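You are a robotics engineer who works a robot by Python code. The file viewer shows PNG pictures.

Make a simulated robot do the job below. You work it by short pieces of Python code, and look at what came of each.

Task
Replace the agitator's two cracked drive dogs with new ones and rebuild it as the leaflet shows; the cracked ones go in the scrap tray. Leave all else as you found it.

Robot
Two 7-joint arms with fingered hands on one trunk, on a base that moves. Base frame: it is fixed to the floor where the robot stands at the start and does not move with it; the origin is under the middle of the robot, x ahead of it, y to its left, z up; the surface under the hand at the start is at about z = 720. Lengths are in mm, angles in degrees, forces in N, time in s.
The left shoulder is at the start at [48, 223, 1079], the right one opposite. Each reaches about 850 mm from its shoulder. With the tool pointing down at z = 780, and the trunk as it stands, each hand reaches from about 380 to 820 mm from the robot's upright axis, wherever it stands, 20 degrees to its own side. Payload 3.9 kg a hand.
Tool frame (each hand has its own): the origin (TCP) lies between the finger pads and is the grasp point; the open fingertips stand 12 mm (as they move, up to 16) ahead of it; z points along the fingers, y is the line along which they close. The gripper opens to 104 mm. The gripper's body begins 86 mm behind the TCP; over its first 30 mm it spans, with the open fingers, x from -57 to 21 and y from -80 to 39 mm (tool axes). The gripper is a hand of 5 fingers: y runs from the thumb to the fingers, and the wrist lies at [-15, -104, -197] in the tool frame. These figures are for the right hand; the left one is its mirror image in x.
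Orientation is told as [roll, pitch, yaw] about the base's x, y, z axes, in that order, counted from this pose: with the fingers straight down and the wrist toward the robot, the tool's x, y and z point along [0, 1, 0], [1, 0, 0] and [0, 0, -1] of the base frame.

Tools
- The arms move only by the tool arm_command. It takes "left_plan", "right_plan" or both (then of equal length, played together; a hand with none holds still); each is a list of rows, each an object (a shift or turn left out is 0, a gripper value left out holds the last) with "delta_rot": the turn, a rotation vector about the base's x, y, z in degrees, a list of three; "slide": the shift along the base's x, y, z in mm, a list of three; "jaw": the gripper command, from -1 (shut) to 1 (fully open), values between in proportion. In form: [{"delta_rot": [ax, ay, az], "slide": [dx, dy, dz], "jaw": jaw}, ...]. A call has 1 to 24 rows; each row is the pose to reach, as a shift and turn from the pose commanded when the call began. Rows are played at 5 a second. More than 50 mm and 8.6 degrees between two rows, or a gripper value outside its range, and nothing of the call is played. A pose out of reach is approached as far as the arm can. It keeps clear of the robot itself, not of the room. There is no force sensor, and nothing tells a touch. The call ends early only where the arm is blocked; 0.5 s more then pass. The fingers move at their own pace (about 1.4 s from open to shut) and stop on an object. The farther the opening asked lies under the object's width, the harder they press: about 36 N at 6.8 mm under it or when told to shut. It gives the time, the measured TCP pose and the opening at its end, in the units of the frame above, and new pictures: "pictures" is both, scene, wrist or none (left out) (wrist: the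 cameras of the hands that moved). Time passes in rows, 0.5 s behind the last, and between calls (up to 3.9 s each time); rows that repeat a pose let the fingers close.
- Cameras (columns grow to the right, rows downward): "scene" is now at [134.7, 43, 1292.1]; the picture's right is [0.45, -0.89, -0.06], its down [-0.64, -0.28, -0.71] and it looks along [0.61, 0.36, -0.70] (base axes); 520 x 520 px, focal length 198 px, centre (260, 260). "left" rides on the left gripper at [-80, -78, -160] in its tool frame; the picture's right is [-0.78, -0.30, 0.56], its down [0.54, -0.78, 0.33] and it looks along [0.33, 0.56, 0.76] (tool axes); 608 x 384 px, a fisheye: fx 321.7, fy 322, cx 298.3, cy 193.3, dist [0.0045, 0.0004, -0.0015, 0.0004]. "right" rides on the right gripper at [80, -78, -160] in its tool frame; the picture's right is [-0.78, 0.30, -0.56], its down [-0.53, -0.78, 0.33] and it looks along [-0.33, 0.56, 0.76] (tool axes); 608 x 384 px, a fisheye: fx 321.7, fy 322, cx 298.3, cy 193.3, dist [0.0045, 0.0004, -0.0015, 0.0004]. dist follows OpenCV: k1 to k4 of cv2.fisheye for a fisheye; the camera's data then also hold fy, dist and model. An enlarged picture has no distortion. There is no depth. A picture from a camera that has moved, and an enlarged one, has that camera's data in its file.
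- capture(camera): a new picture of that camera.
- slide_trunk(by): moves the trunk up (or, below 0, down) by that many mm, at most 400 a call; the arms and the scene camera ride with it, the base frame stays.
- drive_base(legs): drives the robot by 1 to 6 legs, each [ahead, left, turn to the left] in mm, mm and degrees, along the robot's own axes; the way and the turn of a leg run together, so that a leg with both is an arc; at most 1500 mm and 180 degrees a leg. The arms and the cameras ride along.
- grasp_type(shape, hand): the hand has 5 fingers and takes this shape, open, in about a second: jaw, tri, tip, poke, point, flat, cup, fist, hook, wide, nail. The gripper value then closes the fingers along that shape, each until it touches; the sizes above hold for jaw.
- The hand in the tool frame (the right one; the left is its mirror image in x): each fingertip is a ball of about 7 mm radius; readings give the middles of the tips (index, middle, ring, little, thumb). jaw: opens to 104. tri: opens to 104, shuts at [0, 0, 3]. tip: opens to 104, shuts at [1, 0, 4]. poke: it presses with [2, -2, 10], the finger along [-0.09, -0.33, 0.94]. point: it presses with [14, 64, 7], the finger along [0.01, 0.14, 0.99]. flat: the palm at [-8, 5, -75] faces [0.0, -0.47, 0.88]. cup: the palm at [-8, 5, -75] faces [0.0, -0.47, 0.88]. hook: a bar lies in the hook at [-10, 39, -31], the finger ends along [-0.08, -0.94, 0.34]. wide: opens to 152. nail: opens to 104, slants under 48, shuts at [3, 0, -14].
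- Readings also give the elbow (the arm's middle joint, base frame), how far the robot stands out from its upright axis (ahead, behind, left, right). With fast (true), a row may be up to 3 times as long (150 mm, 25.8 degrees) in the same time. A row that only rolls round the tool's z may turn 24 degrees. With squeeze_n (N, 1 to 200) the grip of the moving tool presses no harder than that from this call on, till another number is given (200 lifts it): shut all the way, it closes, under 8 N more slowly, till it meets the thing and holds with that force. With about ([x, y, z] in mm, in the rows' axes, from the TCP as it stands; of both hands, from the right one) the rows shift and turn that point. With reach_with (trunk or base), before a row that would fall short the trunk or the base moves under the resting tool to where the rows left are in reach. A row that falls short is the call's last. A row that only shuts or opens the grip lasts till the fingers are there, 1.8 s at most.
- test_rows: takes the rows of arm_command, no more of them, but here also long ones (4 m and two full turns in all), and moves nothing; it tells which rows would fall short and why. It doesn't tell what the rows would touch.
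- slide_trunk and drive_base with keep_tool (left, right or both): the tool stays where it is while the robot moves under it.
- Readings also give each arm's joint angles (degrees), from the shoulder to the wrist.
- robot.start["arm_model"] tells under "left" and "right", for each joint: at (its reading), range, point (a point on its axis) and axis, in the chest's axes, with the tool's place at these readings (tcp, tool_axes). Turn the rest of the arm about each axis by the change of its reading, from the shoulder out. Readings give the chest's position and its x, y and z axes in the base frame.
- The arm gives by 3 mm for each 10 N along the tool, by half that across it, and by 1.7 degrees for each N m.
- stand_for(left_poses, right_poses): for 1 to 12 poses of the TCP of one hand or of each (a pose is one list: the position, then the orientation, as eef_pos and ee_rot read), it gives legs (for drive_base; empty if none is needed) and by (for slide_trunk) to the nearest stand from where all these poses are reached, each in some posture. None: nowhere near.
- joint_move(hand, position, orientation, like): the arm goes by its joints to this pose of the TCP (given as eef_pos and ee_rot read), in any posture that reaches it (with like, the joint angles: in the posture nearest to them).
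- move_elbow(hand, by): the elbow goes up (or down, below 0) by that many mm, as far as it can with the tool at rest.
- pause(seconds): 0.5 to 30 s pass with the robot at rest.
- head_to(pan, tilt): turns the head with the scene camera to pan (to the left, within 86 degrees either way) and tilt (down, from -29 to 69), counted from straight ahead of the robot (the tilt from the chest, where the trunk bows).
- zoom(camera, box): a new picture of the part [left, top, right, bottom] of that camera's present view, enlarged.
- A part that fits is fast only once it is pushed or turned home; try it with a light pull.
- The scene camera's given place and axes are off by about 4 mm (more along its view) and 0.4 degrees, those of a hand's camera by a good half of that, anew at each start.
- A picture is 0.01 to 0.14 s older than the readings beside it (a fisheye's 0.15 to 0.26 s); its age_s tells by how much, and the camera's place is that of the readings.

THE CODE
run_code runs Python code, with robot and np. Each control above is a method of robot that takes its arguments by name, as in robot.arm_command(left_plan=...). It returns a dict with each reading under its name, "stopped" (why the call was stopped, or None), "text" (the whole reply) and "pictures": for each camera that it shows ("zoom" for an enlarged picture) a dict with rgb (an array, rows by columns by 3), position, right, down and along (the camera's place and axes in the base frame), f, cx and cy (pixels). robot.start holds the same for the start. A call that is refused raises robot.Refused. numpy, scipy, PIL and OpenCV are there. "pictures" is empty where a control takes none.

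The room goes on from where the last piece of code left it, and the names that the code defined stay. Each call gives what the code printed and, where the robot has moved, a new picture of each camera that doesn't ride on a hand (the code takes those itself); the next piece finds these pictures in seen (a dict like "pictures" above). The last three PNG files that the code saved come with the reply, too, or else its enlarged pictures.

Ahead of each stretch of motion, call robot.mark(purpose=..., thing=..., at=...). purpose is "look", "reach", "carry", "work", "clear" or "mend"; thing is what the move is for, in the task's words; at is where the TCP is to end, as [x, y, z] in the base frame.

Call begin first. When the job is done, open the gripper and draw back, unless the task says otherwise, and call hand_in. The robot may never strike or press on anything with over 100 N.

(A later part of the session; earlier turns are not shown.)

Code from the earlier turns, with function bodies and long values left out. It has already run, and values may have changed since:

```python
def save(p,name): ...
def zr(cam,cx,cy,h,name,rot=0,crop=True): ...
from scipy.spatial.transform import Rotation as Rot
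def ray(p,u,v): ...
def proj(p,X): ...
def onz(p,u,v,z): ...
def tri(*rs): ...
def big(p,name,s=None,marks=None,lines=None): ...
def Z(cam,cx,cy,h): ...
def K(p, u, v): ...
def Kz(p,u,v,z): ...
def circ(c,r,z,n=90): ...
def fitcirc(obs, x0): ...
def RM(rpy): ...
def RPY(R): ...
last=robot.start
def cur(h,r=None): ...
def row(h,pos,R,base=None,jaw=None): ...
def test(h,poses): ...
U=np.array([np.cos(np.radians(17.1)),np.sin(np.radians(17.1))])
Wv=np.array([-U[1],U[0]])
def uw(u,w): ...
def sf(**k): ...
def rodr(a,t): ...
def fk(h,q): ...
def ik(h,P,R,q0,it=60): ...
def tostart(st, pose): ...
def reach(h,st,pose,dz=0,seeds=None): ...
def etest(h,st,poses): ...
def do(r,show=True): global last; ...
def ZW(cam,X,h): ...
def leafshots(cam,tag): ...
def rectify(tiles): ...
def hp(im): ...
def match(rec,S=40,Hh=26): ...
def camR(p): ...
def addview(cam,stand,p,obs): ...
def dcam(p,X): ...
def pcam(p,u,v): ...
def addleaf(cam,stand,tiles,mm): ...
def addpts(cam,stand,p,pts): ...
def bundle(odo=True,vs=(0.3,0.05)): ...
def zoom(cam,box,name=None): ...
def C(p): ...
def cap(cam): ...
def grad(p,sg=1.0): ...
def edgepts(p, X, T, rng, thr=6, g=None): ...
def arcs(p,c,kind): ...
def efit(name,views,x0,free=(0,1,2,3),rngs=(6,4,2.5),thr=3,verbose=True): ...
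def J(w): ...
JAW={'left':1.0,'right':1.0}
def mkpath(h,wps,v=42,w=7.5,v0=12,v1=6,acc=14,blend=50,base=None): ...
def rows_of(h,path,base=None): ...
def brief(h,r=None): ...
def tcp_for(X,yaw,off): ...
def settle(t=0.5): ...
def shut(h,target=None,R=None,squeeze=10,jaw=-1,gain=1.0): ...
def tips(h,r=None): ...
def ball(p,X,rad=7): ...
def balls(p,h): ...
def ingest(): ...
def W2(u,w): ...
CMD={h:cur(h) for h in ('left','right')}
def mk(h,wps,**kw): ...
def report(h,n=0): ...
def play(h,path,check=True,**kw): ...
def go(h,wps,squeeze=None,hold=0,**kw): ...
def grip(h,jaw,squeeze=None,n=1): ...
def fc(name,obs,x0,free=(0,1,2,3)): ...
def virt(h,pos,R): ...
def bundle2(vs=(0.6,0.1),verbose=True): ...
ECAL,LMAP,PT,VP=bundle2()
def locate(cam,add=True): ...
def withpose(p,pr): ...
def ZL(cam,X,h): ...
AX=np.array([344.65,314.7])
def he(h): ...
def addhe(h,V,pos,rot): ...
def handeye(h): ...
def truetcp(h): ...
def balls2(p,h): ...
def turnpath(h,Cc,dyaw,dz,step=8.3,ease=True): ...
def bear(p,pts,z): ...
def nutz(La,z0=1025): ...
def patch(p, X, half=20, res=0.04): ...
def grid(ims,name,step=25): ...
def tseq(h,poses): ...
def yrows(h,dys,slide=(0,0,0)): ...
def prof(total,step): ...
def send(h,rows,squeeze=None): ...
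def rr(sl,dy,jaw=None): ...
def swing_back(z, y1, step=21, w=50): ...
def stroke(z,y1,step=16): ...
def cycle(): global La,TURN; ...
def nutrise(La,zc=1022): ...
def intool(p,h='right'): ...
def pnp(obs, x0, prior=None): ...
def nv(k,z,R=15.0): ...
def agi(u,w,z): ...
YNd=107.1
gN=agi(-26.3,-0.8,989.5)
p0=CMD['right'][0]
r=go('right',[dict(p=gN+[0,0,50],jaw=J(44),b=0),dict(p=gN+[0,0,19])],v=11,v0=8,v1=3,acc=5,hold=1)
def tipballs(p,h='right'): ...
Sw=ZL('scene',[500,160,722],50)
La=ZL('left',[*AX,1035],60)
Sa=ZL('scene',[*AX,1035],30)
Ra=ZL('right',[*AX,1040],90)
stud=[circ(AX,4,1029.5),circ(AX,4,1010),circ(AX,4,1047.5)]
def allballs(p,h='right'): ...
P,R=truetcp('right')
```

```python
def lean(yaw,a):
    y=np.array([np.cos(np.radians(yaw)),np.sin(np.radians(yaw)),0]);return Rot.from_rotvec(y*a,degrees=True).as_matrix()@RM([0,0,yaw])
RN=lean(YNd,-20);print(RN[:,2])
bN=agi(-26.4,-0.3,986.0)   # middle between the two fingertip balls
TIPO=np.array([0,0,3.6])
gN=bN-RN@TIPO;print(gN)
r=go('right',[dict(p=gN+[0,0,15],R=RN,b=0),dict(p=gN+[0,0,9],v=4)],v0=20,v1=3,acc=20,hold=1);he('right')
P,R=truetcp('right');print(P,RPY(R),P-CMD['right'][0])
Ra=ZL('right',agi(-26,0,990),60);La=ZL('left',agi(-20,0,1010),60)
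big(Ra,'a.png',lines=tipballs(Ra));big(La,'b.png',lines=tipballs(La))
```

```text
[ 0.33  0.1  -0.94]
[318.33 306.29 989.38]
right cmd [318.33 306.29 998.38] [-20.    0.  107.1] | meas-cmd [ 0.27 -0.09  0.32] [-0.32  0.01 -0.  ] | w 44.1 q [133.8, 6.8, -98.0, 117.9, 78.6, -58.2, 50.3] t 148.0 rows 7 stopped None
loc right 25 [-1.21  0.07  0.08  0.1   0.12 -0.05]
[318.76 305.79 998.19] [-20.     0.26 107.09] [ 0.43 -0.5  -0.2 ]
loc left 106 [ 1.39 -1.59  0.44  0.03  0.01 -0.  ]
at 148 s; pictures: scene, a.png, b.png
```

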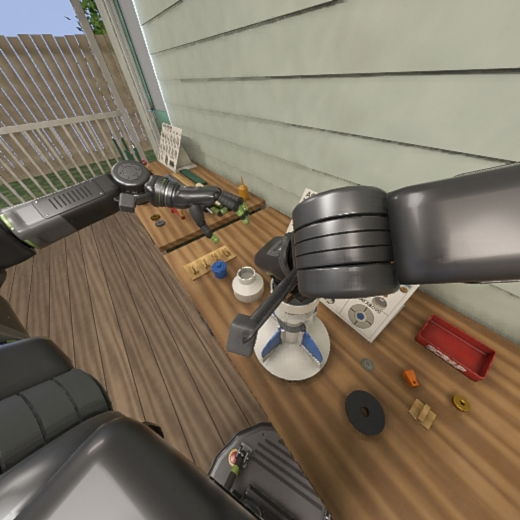

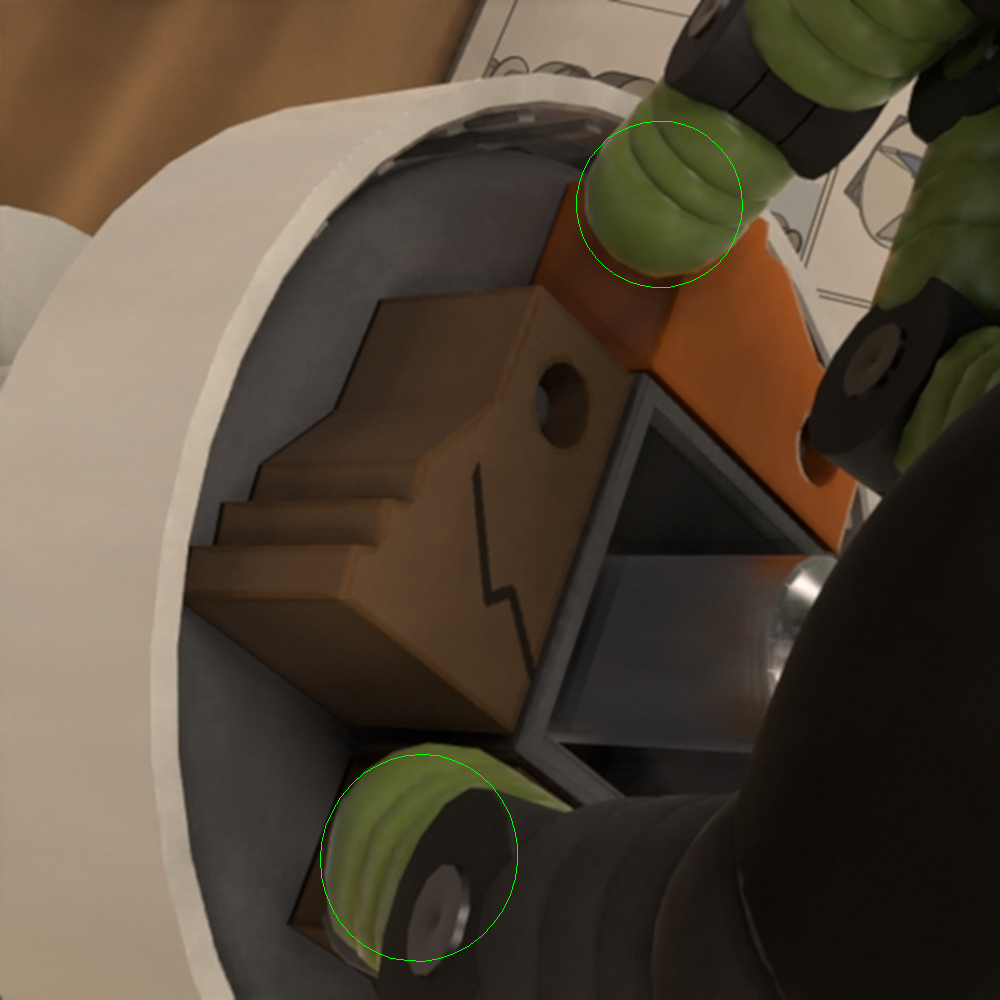

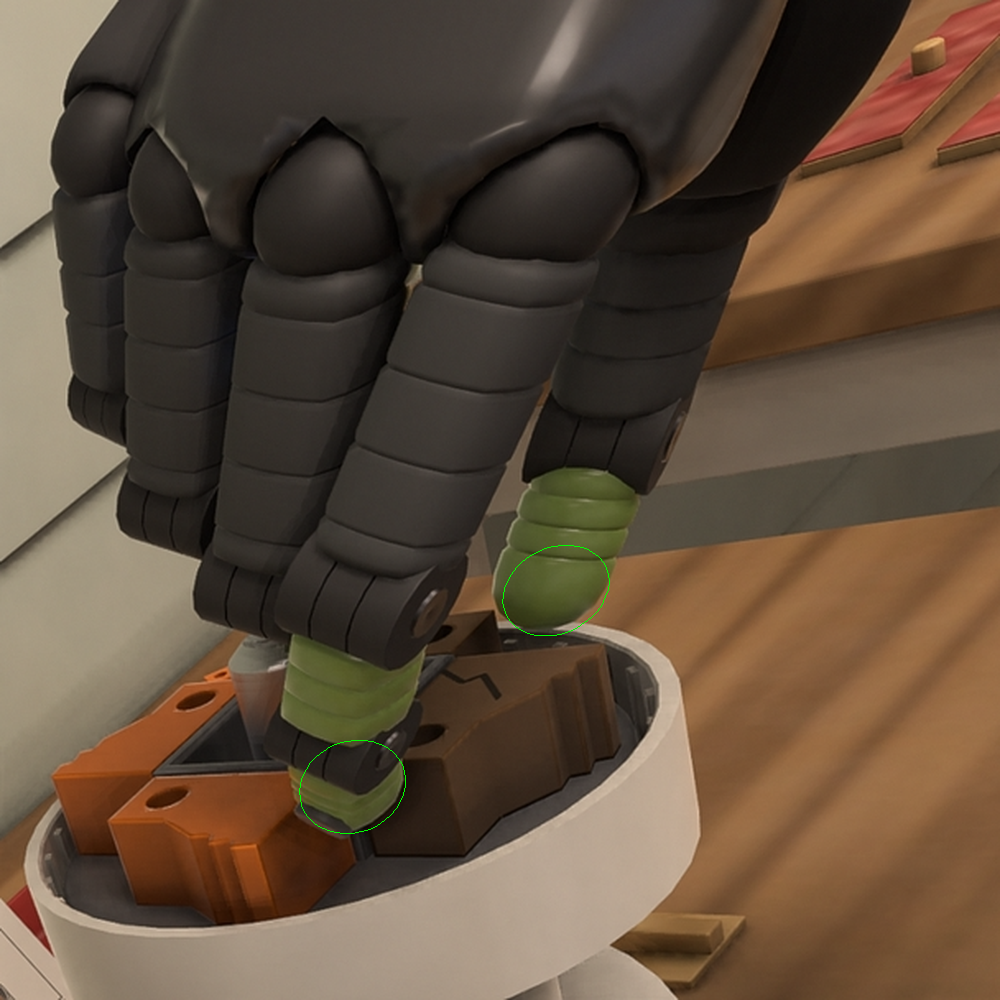

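```python
r=go('right',[dict(p=gN+[-0.3,0.3,-0.3],jaw=J(41))],v=5,v0=4,v1=2,acc=4)
r=grip('right',-1,squeeze=12,n=3);he('right')
P,R=truetcp('right');print(P,RPY(R),P-CMD['right'][0]);G_N=(CMD['right'],(P,R))
Ra=ZL('right',agi(-26,0,986),60);La=ZL('left',agi(-20,0,1000),60);NRef=Ra
big(Ra,'a.png',lines=tipballs(Ra));big(La,'b.png',lines=tipballs(La))
```

```text
right cmd [318.03 306.59 989.08] [-20.    0.  107.1] | meas-cmd [-0.13 -0.89  1.12] [-0.32  0.01 -0.  ] | w 41.6 q [133.1, 6.5, -98.7, 118.7, 77.0, -58.0, 51.7] t 149.0 rows 3 stopped None
right cmd [318.03 306.59 989.08] [-20.    0.  107.1] | meas-cmd [-0.13 -0.89  1.22] [-0.32  0.01 -0.  ] | w 29.3 q [133.1, 6.5, -98.6, 118.7, 77.0, -58.0, 51.7] t 151.0 rows 0 stopped None
  tips [[0.1, 21.2, 3.2], [-7.5, -2.7, -56.4], [-24.3, -6.9, -63.5], [-36.1, -7.0, -68.9], [-0.7, -21.1, 3.5]]
loc right 25 [-0.38 -0.5  -0.74  0.05  0.11 -0.07]
[318.61 304.45 989.35] [-19.97   0.25 107.09] [ 0.58 -2.14  0.27]
loc left 106 [ 1.3  -1.49  0.69  0.06 -0.   -0.01]
at 151 s; pictures: scene, a.png, b.png
```

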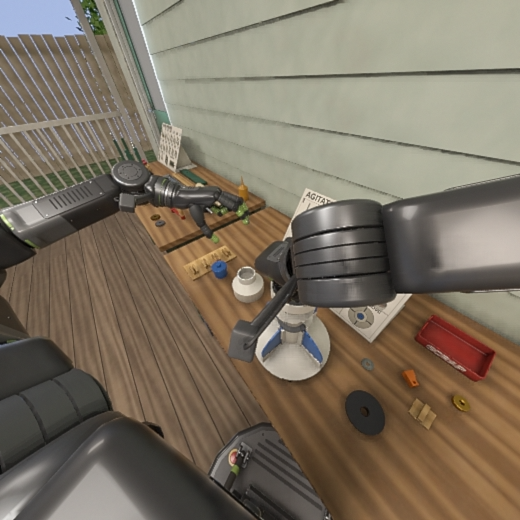

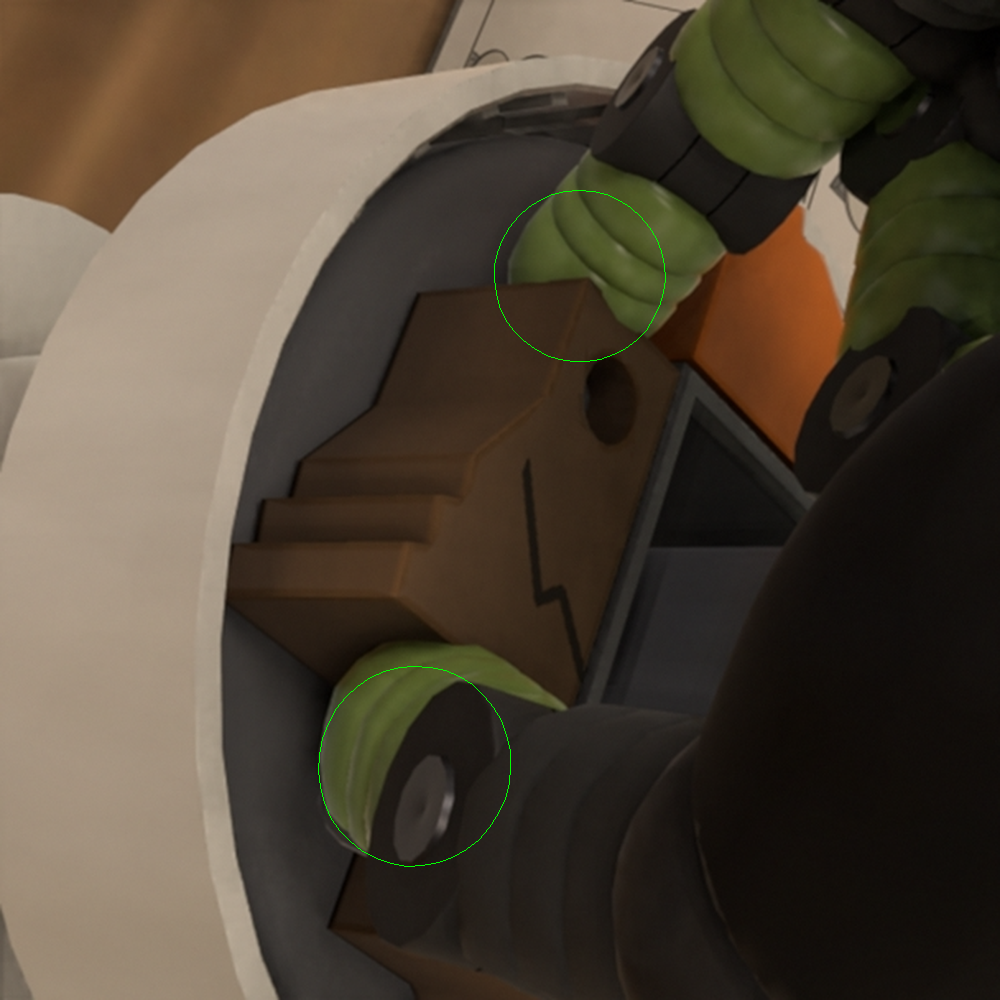

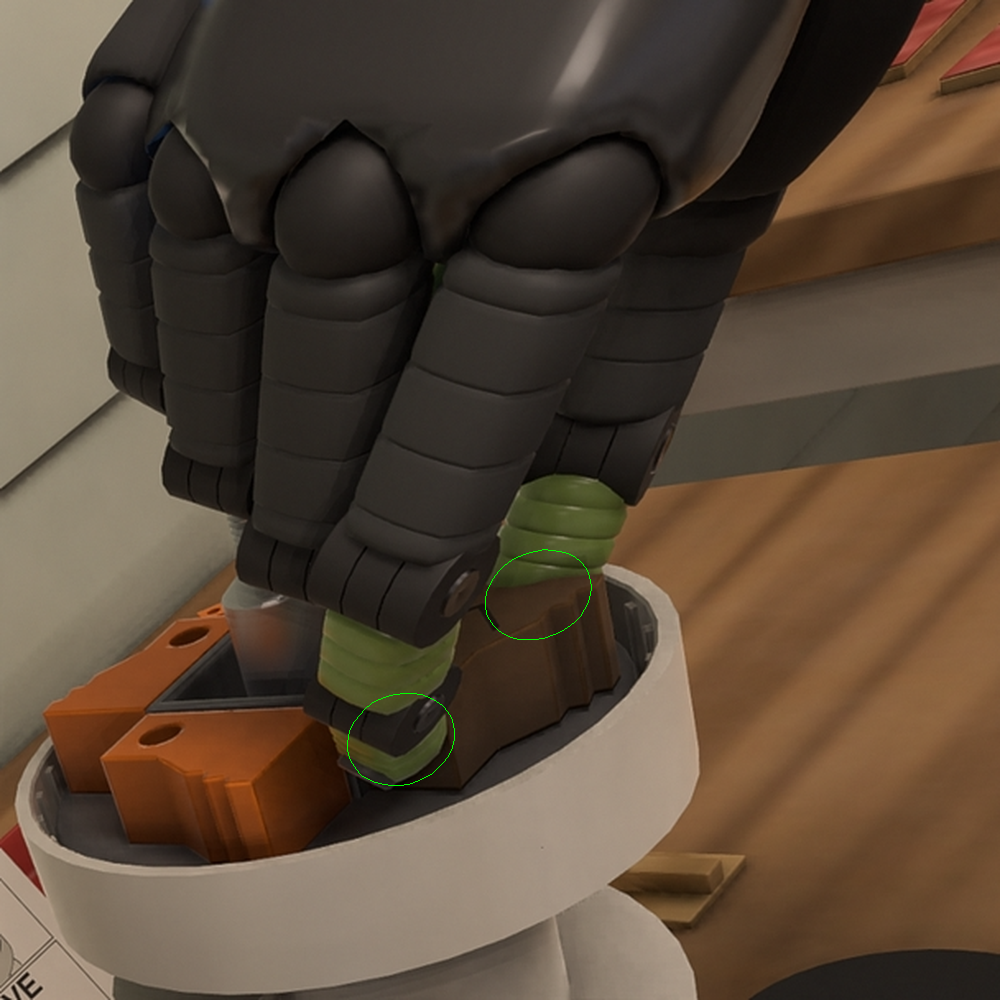

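```python
TRAY=np.array([742,137.])
robot.mark(purpose='carry',thing='cracked drive dog (near)',at=[*TRAY,742])
p0=CMD['right'][0]
r=go('right',[dict(p=p0+[0,-1.0,4],b=0),dict(p=p0+[0,-1.2,30])],v=6,v0=3,v1=4,acc=3);he('right');print(r['right_fingertips'])
P,R=truetcp('right');print(P,RPY(R),P-CMD['right'][0])
Ra=ZL('right',agi(-26,0,1000),70);La=ZL('left',agi(-20,0,1000),51);NUp=Ra;NUpL=La
big(Ra,'a.png');big(La,'b.png')
Sa=ZL('scene',[*TRAY,730],48);big(Sa,'c.png');STray=Sa
```

```text
right cmd [ 318.03  305.39 1019.08] [-20.    0.  107.1] | meas-cmd [-1.33  1.01  0.12] [-0.32  0.01 -0.  ] | w 29.3 q [135.0, 7.5, -95.5, 116.6, 82.4, -59.6, 47.4] t 152.6 rows 6 stopped None
[[0.1, 21.2, 3.2], [-8.2, -1.4, -59.0], [-24.5, -5.7, -65.5], [-36.7, -5.8, -69.8], [-0.7, -21.1, 3.5]]
loc right 31 [-0.3  -2.01 -2.76  0.21  0.06 -0.04]
[ 317.97  304.68 1015.97] [-19.91   0.28 107.17] [-0.06 -0.71 -3.11]
loc left 106 [ 1.43 -1.31  0.81  0.06  0.01 -0.01]
loc scene 27 [-0.47  0.27 -0.25 -0.    0.04 -0.  ]
at 153 s; pictures: scene, a.png, b.png, c.png
```

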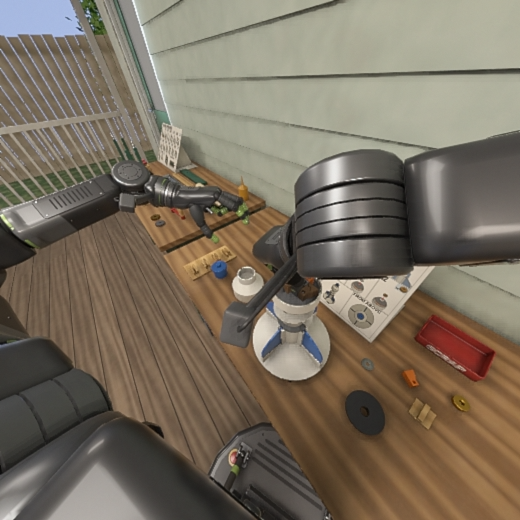

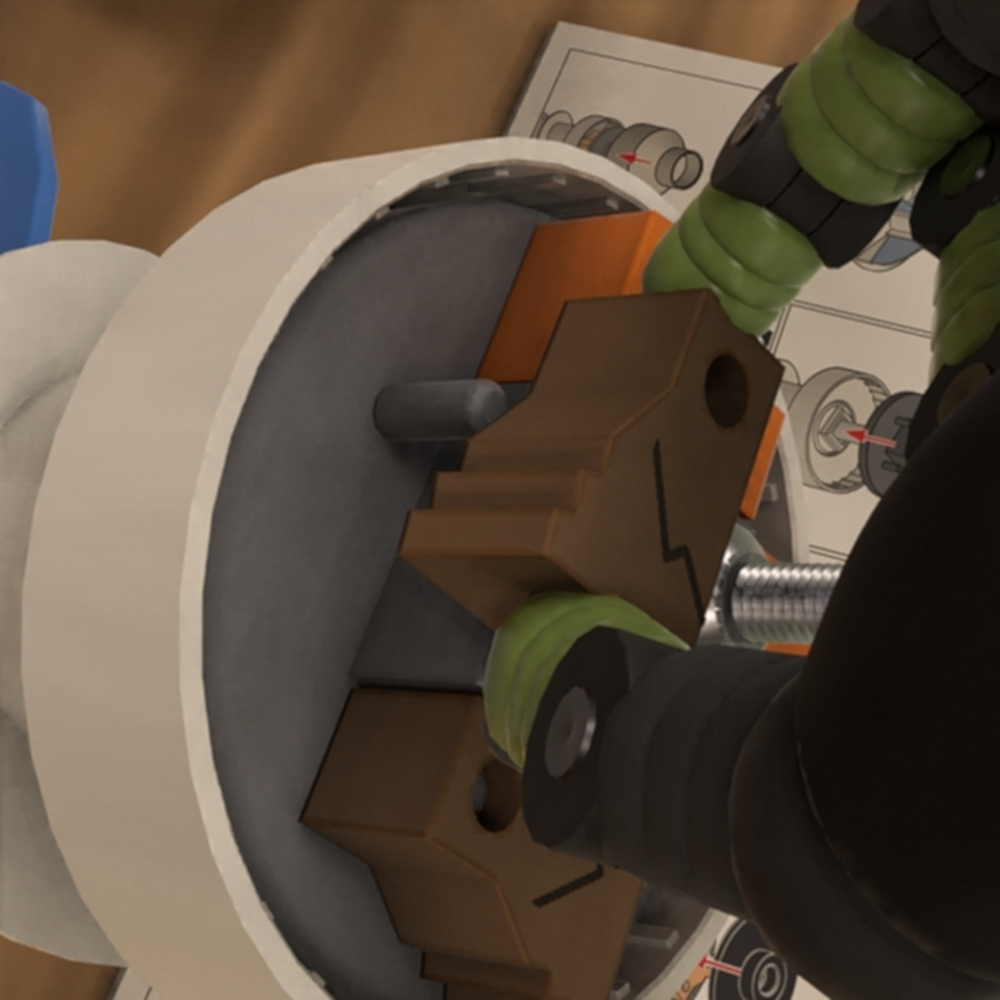

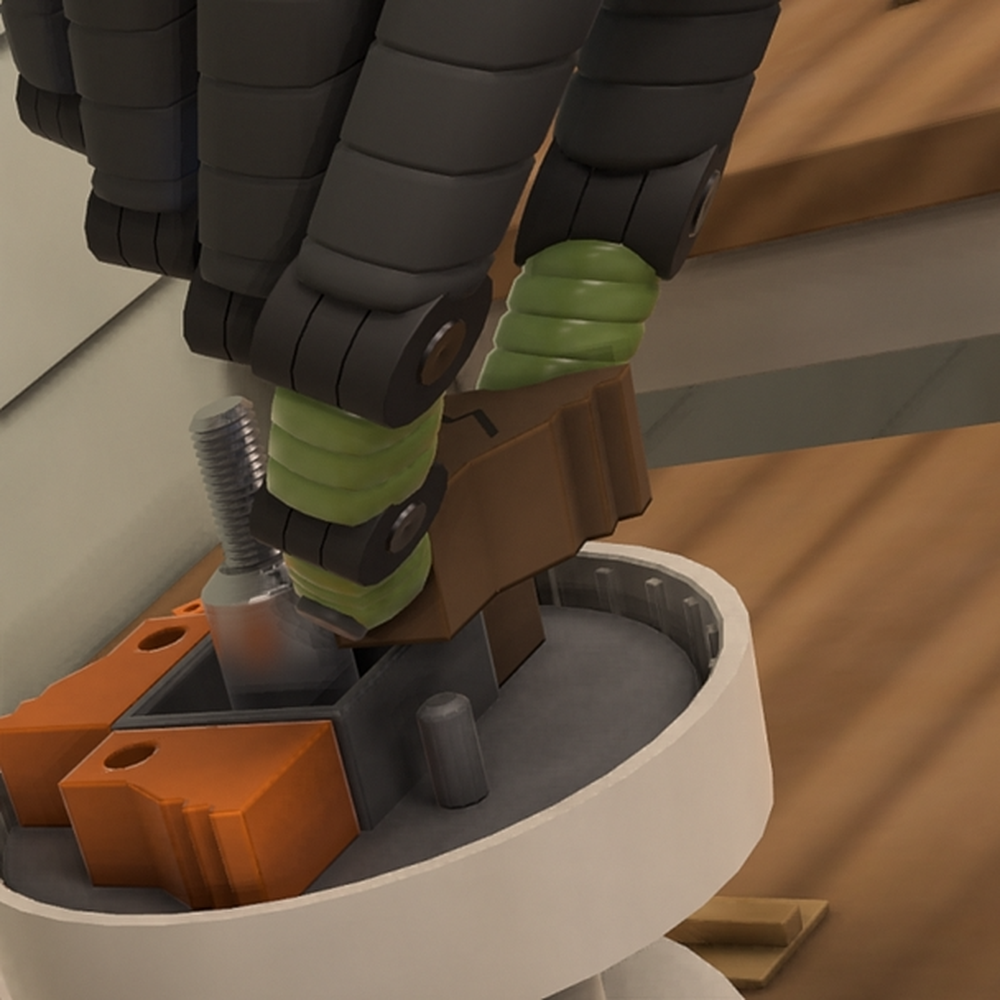

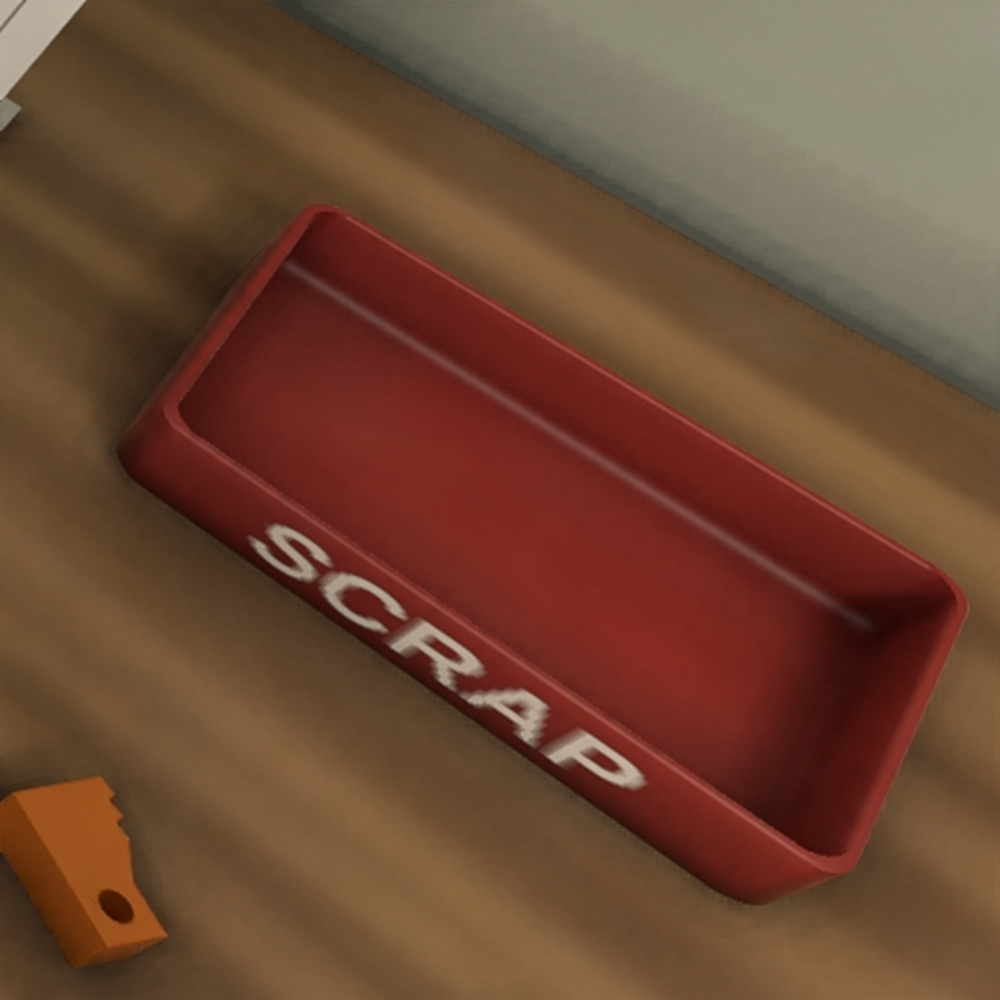

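```python
X,e=tri(K(NUp,487,405),K(NUpL,442,700));d=X[:2]-AX;print('pin top',X,e,d@U,d@Wv)
X,e=tri(K(NUp,397,411),K(NUpL,463,797));d=X[:2]-AX;print('pin base',X,e,d@U,d@Wv)
def uwof(X): return np.array([X[:2]@U,X[:2]@Wv]).round(1)
for z in (745,750,755):
    print(z,[uwof(Kz(STray,*q,z)) for q in ((155,412),(322,197),(975,590),(852,882))])
print([uwof(Kz(STray,*q,721.5)) for q in ((112,460),(757,912))])
print('wall',uwof(Kz(STray,270,5,721.5)),uwof(Kz(STray,995,408,721.5)))
print('dog2',{k:PT[k] for k in PT if k.endswith('2')},uwof(PT['A2']))
```

```text
pin top [318.16 314.92 988.4 ] [0.39287348783170967, 0.3928734878318211] -25.257589018567707 8.00560532476487
pin base [318.49 315.31 974.01] [0.15829419825978167, 0.1582941982600485] -24.82703182462176 8.280959332221135
745 [array([694.4, -14.4]), array([794. , -15.8]), array([ 794.2, -155.1]), array([ 696.3, -156.2])]
750 [array([690.1, -13.9]), array([788.8, -15.3]), array([ 789. , -153.3]), array([ 692. , -154.4])]
755 [array([685.8, -13.4]), array([783.6, -14.8]), array([ 783.8, -151.6]), array([ 687.7, -152.6])]
[array([692. , -15.5]), array([ 692.9, -153.4])]
wall [879.5  19.1] [ 881.1 -153.7]
dog2 {'A2': array([889.95, -49.66, 740.29]), 'B2': array([876.68, -78.14, 739.93]), 'C2': array([855.85, -68.5 , 741.52]), 'D2': array([878.72, -43.94, 739.2 ]), 'Dbot2': array([876.76, -43.77, 723.86]), 'H2': array([880.7 , -52.56, 740.49]), 'p2': array([563.07,  47.14, 724.89]), 'r2': array([558.56,  61.44, 734.02])} [ 836.  -309.1]
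at 153 s; pictures: none, as the robot has not moved
```

```python
RT=lean(64,-20)
t1=np.array([*uw(740,-108),0]);zt=724.8+12+3.4+1.0
p0=CMD['right'][0];m=p0[:2]+0.55*(t1[:2]-p0[:2])
r=go('right',[dict(p=p0+[0,0,60],b=30),dict(p=[*m,1050],R=lean(85,-20),b=110),dict(p=[*t1[:2],850],R=RT,b=55),dict(p=[*t1[:2],760],b=0),dict(p=[*t1[:2],zt],v=7)],v0=10,v1=3,acc=10,v=46);he('right')
print(r['right_fingertips'])
Ra=ZW('right',CMD['right'][0],110);big(C(Ra),'a.png')
save(cap('right'),'b.png')
```

```text
right cmd [739.04 114.36 741.2 ] [-20.  -0.  64.] | meas-cmd [-0.64 -1.56  0.7 ] [-0.13 -0.05  0.3 ] | w 29.3 q [99.8, 57.0, -121.2, 106.6, 34.2, -45.2, 52.0] t 157.2 rows 21 stopped None
[[0.1, 21.2, 3.2], [-8.2, -1.4, -59.0], [-24.5, -5.7, -65.5], [-36.7, -5.8, -69.8], [0.4, -19.6, 2.6]]
at 157 s; pictures: scene, a.png, b.png
```

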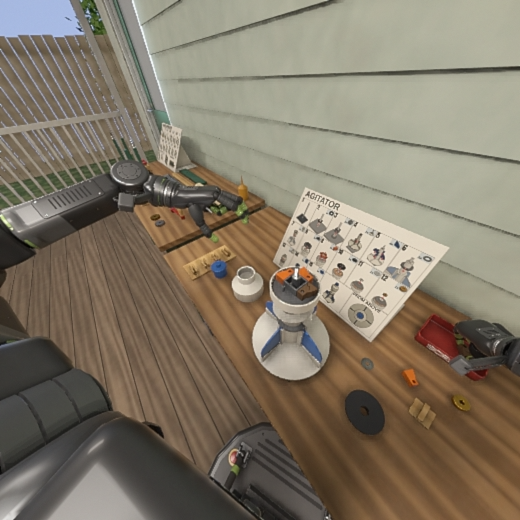

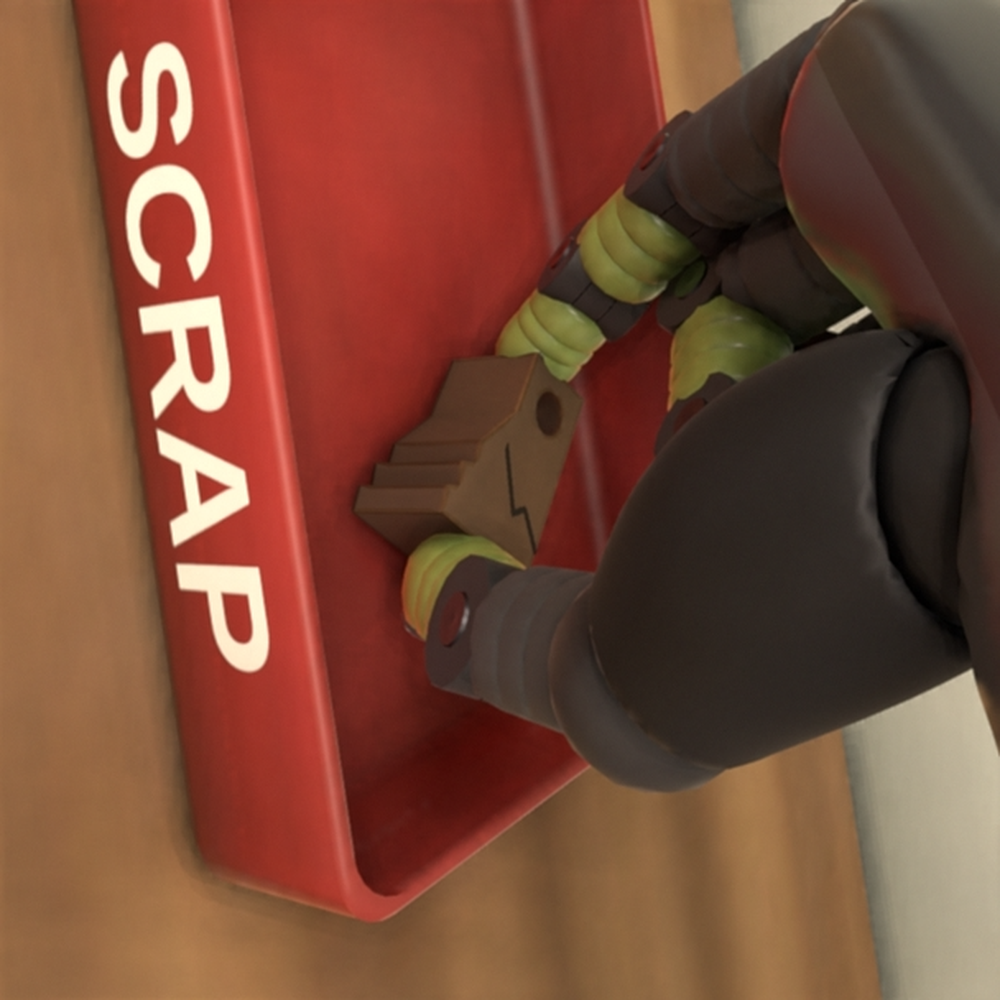

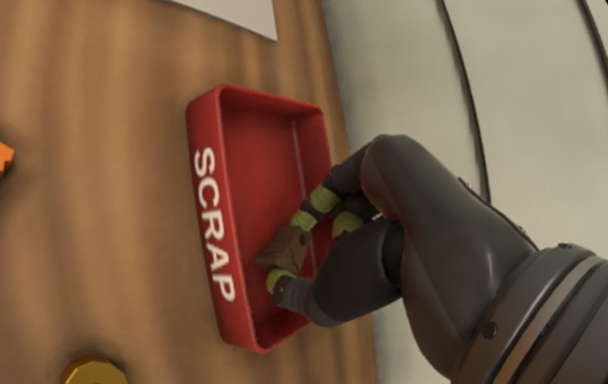

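```python
robot.mark(purpose='clear',thing='cracked drive dog (near)',at=[*t1[:2],800])
r=grip('right',J(44))
S6=ZL('scene',agi(-20,0,985),22);L6=ZL('left',agi(-20,0,985),51);big(S6,'a.png');big(L6,'b.png')
rc=C(cap('right'));scn=withpose(cap('scene'),locate('scene'));lc=withpose(cap('left'),locate('left'))
# siding lines: elevation angle in the u-z plane
def uz(p,u,v):
    o,d=ray(p,u,v);return o[:2]@U,o[2],d[2]/(d[:2]@U)
def darkline(p,pts,horiz):
    g=p['rgb'].astype(float).mean(2);out=[]
    for u,v in pts:
        if horiz: k=np.argmin(g[v-6:v+7,u-1:u+2].mean(1));out.append(uz(p,u+.5,v-6+k+.5))
        else: k=np.argmin(g[v-1:v+2,u-6:u+7].mean(0));out.append(uz(p,u-6+k+.5,v+.5))
    return np.array(out)
np.set_printoptions(precision=3)
print(darkline(rc,[(443,20),(465,100),(485,190)],False),darkline(rc,[(582,20),(600,75)],False))
g=scn['rgb'].astype(float).mean(2)
from scipy.signal import find_peaks
for col in (440,480):
    pr=g[:330,col-1:col+2].mean(1);pk_,_=find_peaks(-pr,prominence=10);print(col,[(int(v),round(uz(scn,col+.5,v+.5)[2],4)) for v in pk_],uz(scn,col,10)[:2])
np.set_printoptions(precision=2)
```

```text
right cmd [739.04 114.36 741.2 ] [-20.  -0.  64.] | meas-cmd [-1.04 -1.86  0.8 ] [-0.22 -0.    0.3 ] | w 44.4 q [99.8, 57.0, -121.2, 106.7, 34.2, -45.3, 52.0] t 159.2 rows 0 stopped None
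  tips [[-0.6, 29.5, 4.0], [-9.2, -3.6, -47.5], [-24.5, -7.2, -55.0], [-36.1, -8.0, -62.3], [-0.8, -30.3, 2.9]]
loc scene 127 [ 0.12  0.06 -0.03 -0.03 -0.01  0.01]
loc left 106 [ 1.45 -1.58 -0.26  0.09  0.05  0.07]
[[590.712 864.211  -0.061]
 [590.712 864.211  -0.059]
 [590.712 864.211  -0.059]] [[590.712 864.211   0.391]
 [590.712 864.211   0.389]]
440 [(70, np.float64(-0.0435)), (149, np.float64(-0.2552)), (210, np.float64(-0.4619)), (261, np.float64(-0.6752)), (302, np.float64(-0.8829)), (323, np.float64(-1.0051))] (np.float64(230.21263277316098), np.float64(1290.4652547862167))
480 [(69, np.float64(-0.0443)), (155, np.float64(-0.2531)), (224, np.float64(-0.4651)), (278, np.float64(-0.6698)), (326, np.float64(-0.8903))] (np.float64(230.21263277316098), np.float64(1290.4652547862167))
at 159 s; pictures: scene, a.png, b.png
```

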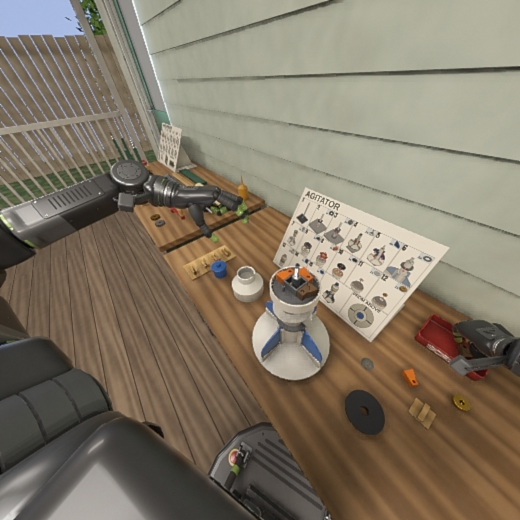

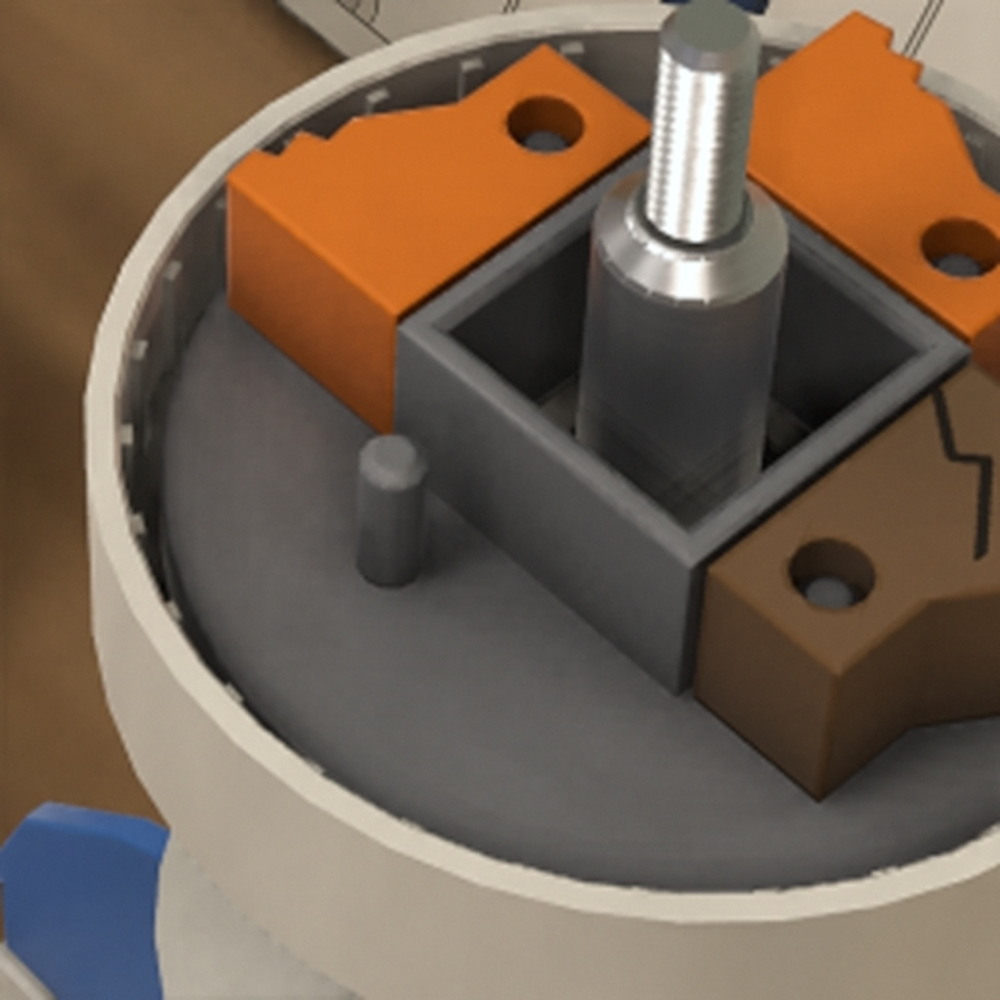

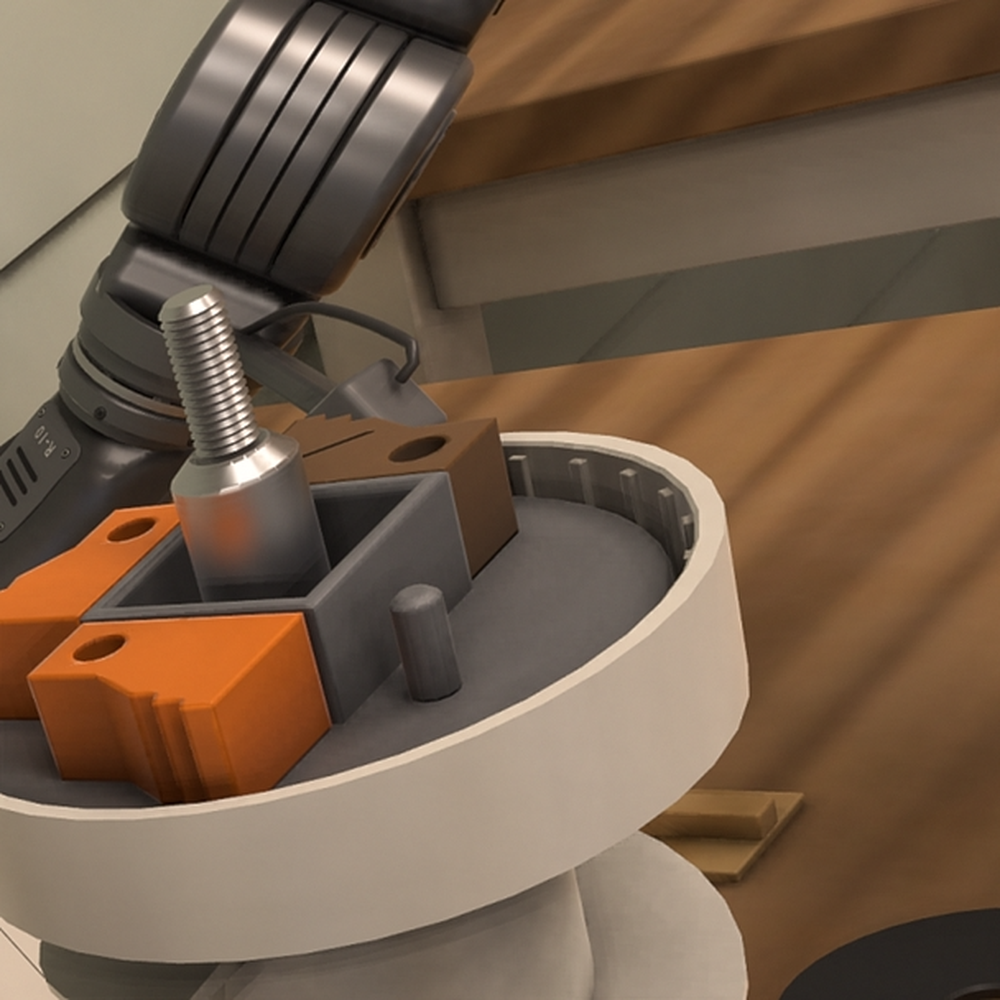

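```python
for n,a,b in (('pin top',(392,452),(413,591)),('pin base',(388,562),(436,693)),('stud',(712,24),(187,298)),('h1',(399,322),(311,607)),('h2',(690,570),(450,473)),('R_H',(832,573),(418,449)),('Lf_H',(546,124),(99,647))):
    X,e=tri(K(S6,*a),K(L6,*b));d=X[:2]-AX;print(n,X,round(e[0],2),round(d@U,2),round(d@Wv,2))
A2,B2=PT['A2'],PT['B2'];a=(B2-A2)[:2];a/=np.linalg.norm(a);print('dir',np.degrees(np.arctan2(a[1],a[0])))
def dogpinch(H,ang,back=8.4):  # pinch centre from hole position and A->B bearing
    a=np.array([np.cos(np.radians(ang)),np.sin(np.radians(ang))]);o=np.array([a[1],-a[0]])
    return H[:2]+9*a+(back-7)*o
c2=dogpinch(PT['H2'],245);print(c2,uwof(c2))
R2=lean(65,-20)
print(tseq('right',[[*t1[:2],800,-20,0,64],[*c2,790,-20,0,65],[*c2,737,-20,0,65],[*c2,850,-20,0,65],[550,130,1050,-20,0,85],[318,306,1060,-20,0,107],[318,306,989,-20,0,107]]))
```

```text
pin top [318.35 315.46 988.92] 0.2 -24.91 8.46
pin base [318.37 315.56 973.47] 0.15 -24.86 8.55
stud [ 344.99  315.1  1029.85] 0.17 0.44 0.28
h1 [323.78 325.58 992.02] 0.11 -16.75 16.54
h2 [333.98 292.99 991.67] 0.13 -16.58 -17.61
R_H [344.1  288.04 991.87] 0.09 -8.37 -25.32
Lf_H [345.71 341.   991.86] 0.19 8.74 24.83
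dir -114.99784946738271
[875.63 -60.12] [ 819.2 -314.9]
every row is in reach
at 159 s; pictures: scene
```

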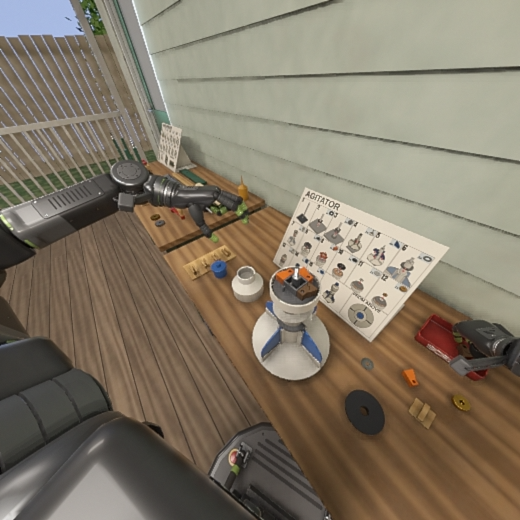

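```python
PIN_N=np.array([318.3,315.5])
b2=np.array([*c2,733.3]);g2=b2-R2@TIPO
robot.mark(purpose='reach',thing='new drive dog (far)',at=g2.tolist())
p0=CMD['right'][0]
r=go('right',[dict(p=p0+[0,0,70],b=35),dict(p=g2+[0,0,72],R=R2,jaw=J(50),b=35),dict(p=g2+[0,0,24])],v0=8,v1=3,acc=9,v=42,hold=1);he('right')
Ra=ZW('right',b2+[0,0,5],56);D2h=Ra;big(C(Ra),'a.png')
save(cap('right'),'b.png')
```

```text
right cmd [874.51 -59.6  760.68] [-20.   0.  65.] | meas-cmd [-1.11  0.9   2.02] [-0.06  0.36  0.2 ] | w 49.0 q [104.5, 77.3, -122.9, 87.7, 76.8, -24.3, -8.8] t 162.1 rows 12 stopped None
at 162 s; pictures: scene, a.png, b.png
```

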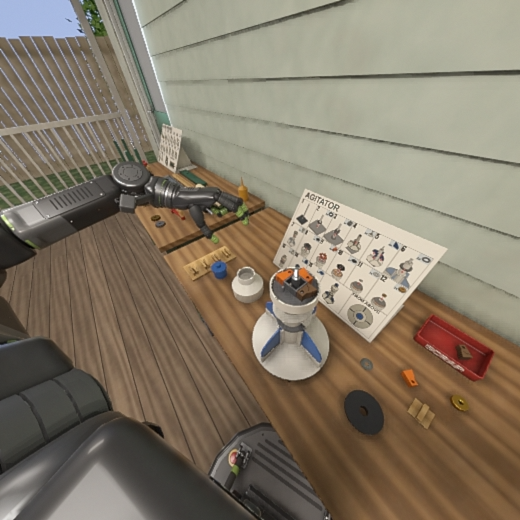

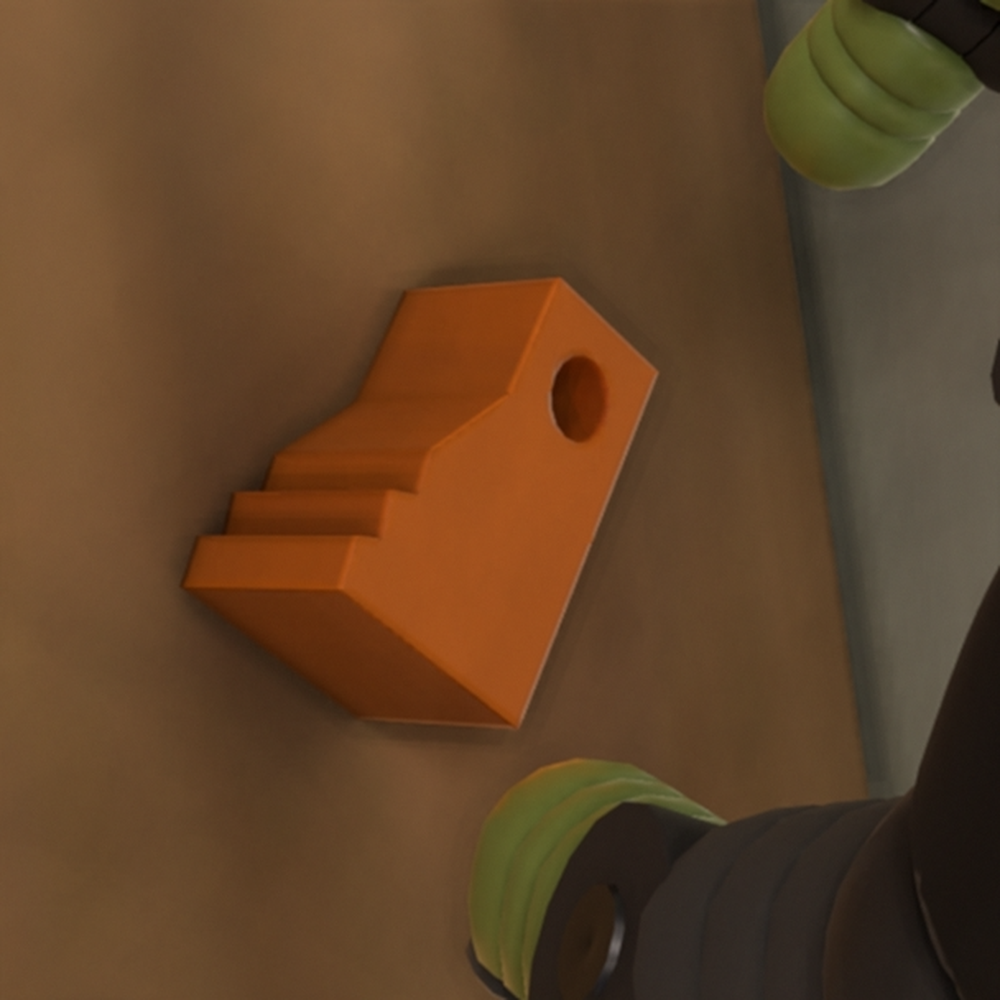

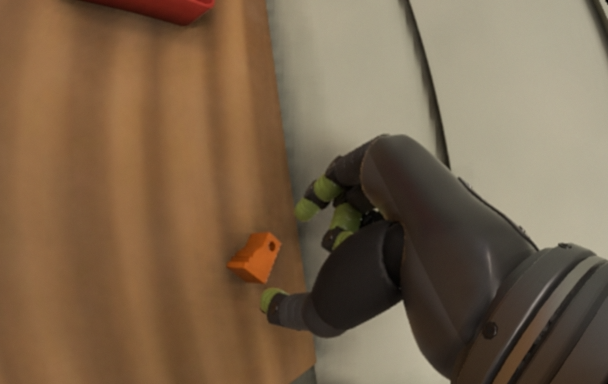

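```python
DM={'A':[-7,7,0],'B':[25,7,0],'C':[25,-14.3,0],'D':[-7,-7,0],'H':[0,0,0]}
for k in 'ABCD': DM[k+'b']=DM[k][:2]+[-18]
def cmdcam(p,h='right',pose=None):
    t,Rm=handeye(h);P,R=pose or CMD[h];return withpose(p,(P+R@t,R@Rm))
def Qof(x): return Rot.from_euler('zyx',[x[5],x[4],x[3]],degrees=True).as_matrix()
pc=cmdcam(D2h)
pts={'A':(659,373),'B':(518,728),'C':(343,590),'D':(560,277),'H':(580,398),'Db':(404,290),'Cb':(182,587),'Bb':(357,718)}
x2=pnp([(pc,[(DM[k],v) for k,v in pts.items()])],[880,-52,739.5,0,0,245],prior=[10,10,10,.3,.3,20])
for n,uv in dict(E=(511,394),F=(430,452),G1=(415,493),G2=(388,490),G3=(378,538),G4=(356,536)).items():
    print(n,Qof(x2).T@(Kz(pc,*uv,x2[2])-x2[:3]))
print('pinch',dogpinch(x2[:3],x2[5]),x2[2]-6.3)
# old dog in the pinch
pr=cmdcam(NRef,pose=(np.zeros(3),lean(0,-20)))
ptsN={'A':(680,362),'C':(394,596),'D':(592,279),'H':(610,400),'Db':(417,293),'Cb':(222,602)}
xo=pnp([(pr,[(DM[k],v) for k,v in ptsN.items()])],[9,0,3,0,0,180],prior=[10,10,10,.5,.5,20])
```

```text
pose [882.88 -54.56 737.17  -0.03  -0.14 243.89] sd [0.51 0.08 0.52 0.22 0.27 0.25] maxres px 1.1
E [ 3.93 -6.99  0.02]
F [ 12.26 -12.16   0.04]
G1 [ 15.62 -11.88   0.04]
G2 [ 16.83 -14.38   0.05]
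G3 [ 20.26 -13.39   0.05]
G4 [ 21.22 -15.36   0.05]
pinch [877.66 -62.03] 730.873391516149
pose [ 10.92  -3.94   1.83  -0.6   -0.05 180.47] sd [0.5  0.75 0.74 0.68 0.4  0.58] maxres px 8.8
at 162 s; pictures: none, as the robot has not moved
```

```python
R2=lean(x2[5]-180,-20);g2=np.array([*dogpinch(x2[:3],x2[5],8.2),x2[2]-6.8])-R2@(TIPO+[0,1.7,0]);print(g2)
r=go('right',[dict(p=g2+[0,0,17],R=R2,b=4),dict(p=g2,jaw=J(42))],v=7,v0=6,v1=2,acc=4)
Ra=ZW('right',g2,56);big(C(Ra),'a.png');D2o=Ra
```

```text
[875.99 -63.1  733.76]
right cmd [875.99 -63.1  733.76] [-20.     0.    63.89] | meas-cmd [-0.69 -0.1   1.34] [-0.09  0.27  0.31] | w 42.9 q [100.3, 75.4, -123.4, 84.9, 74.5, -20.1, -5.2] t 164.3 rows 5 stopped None
at 164 s; pictures: scene, a.png
```

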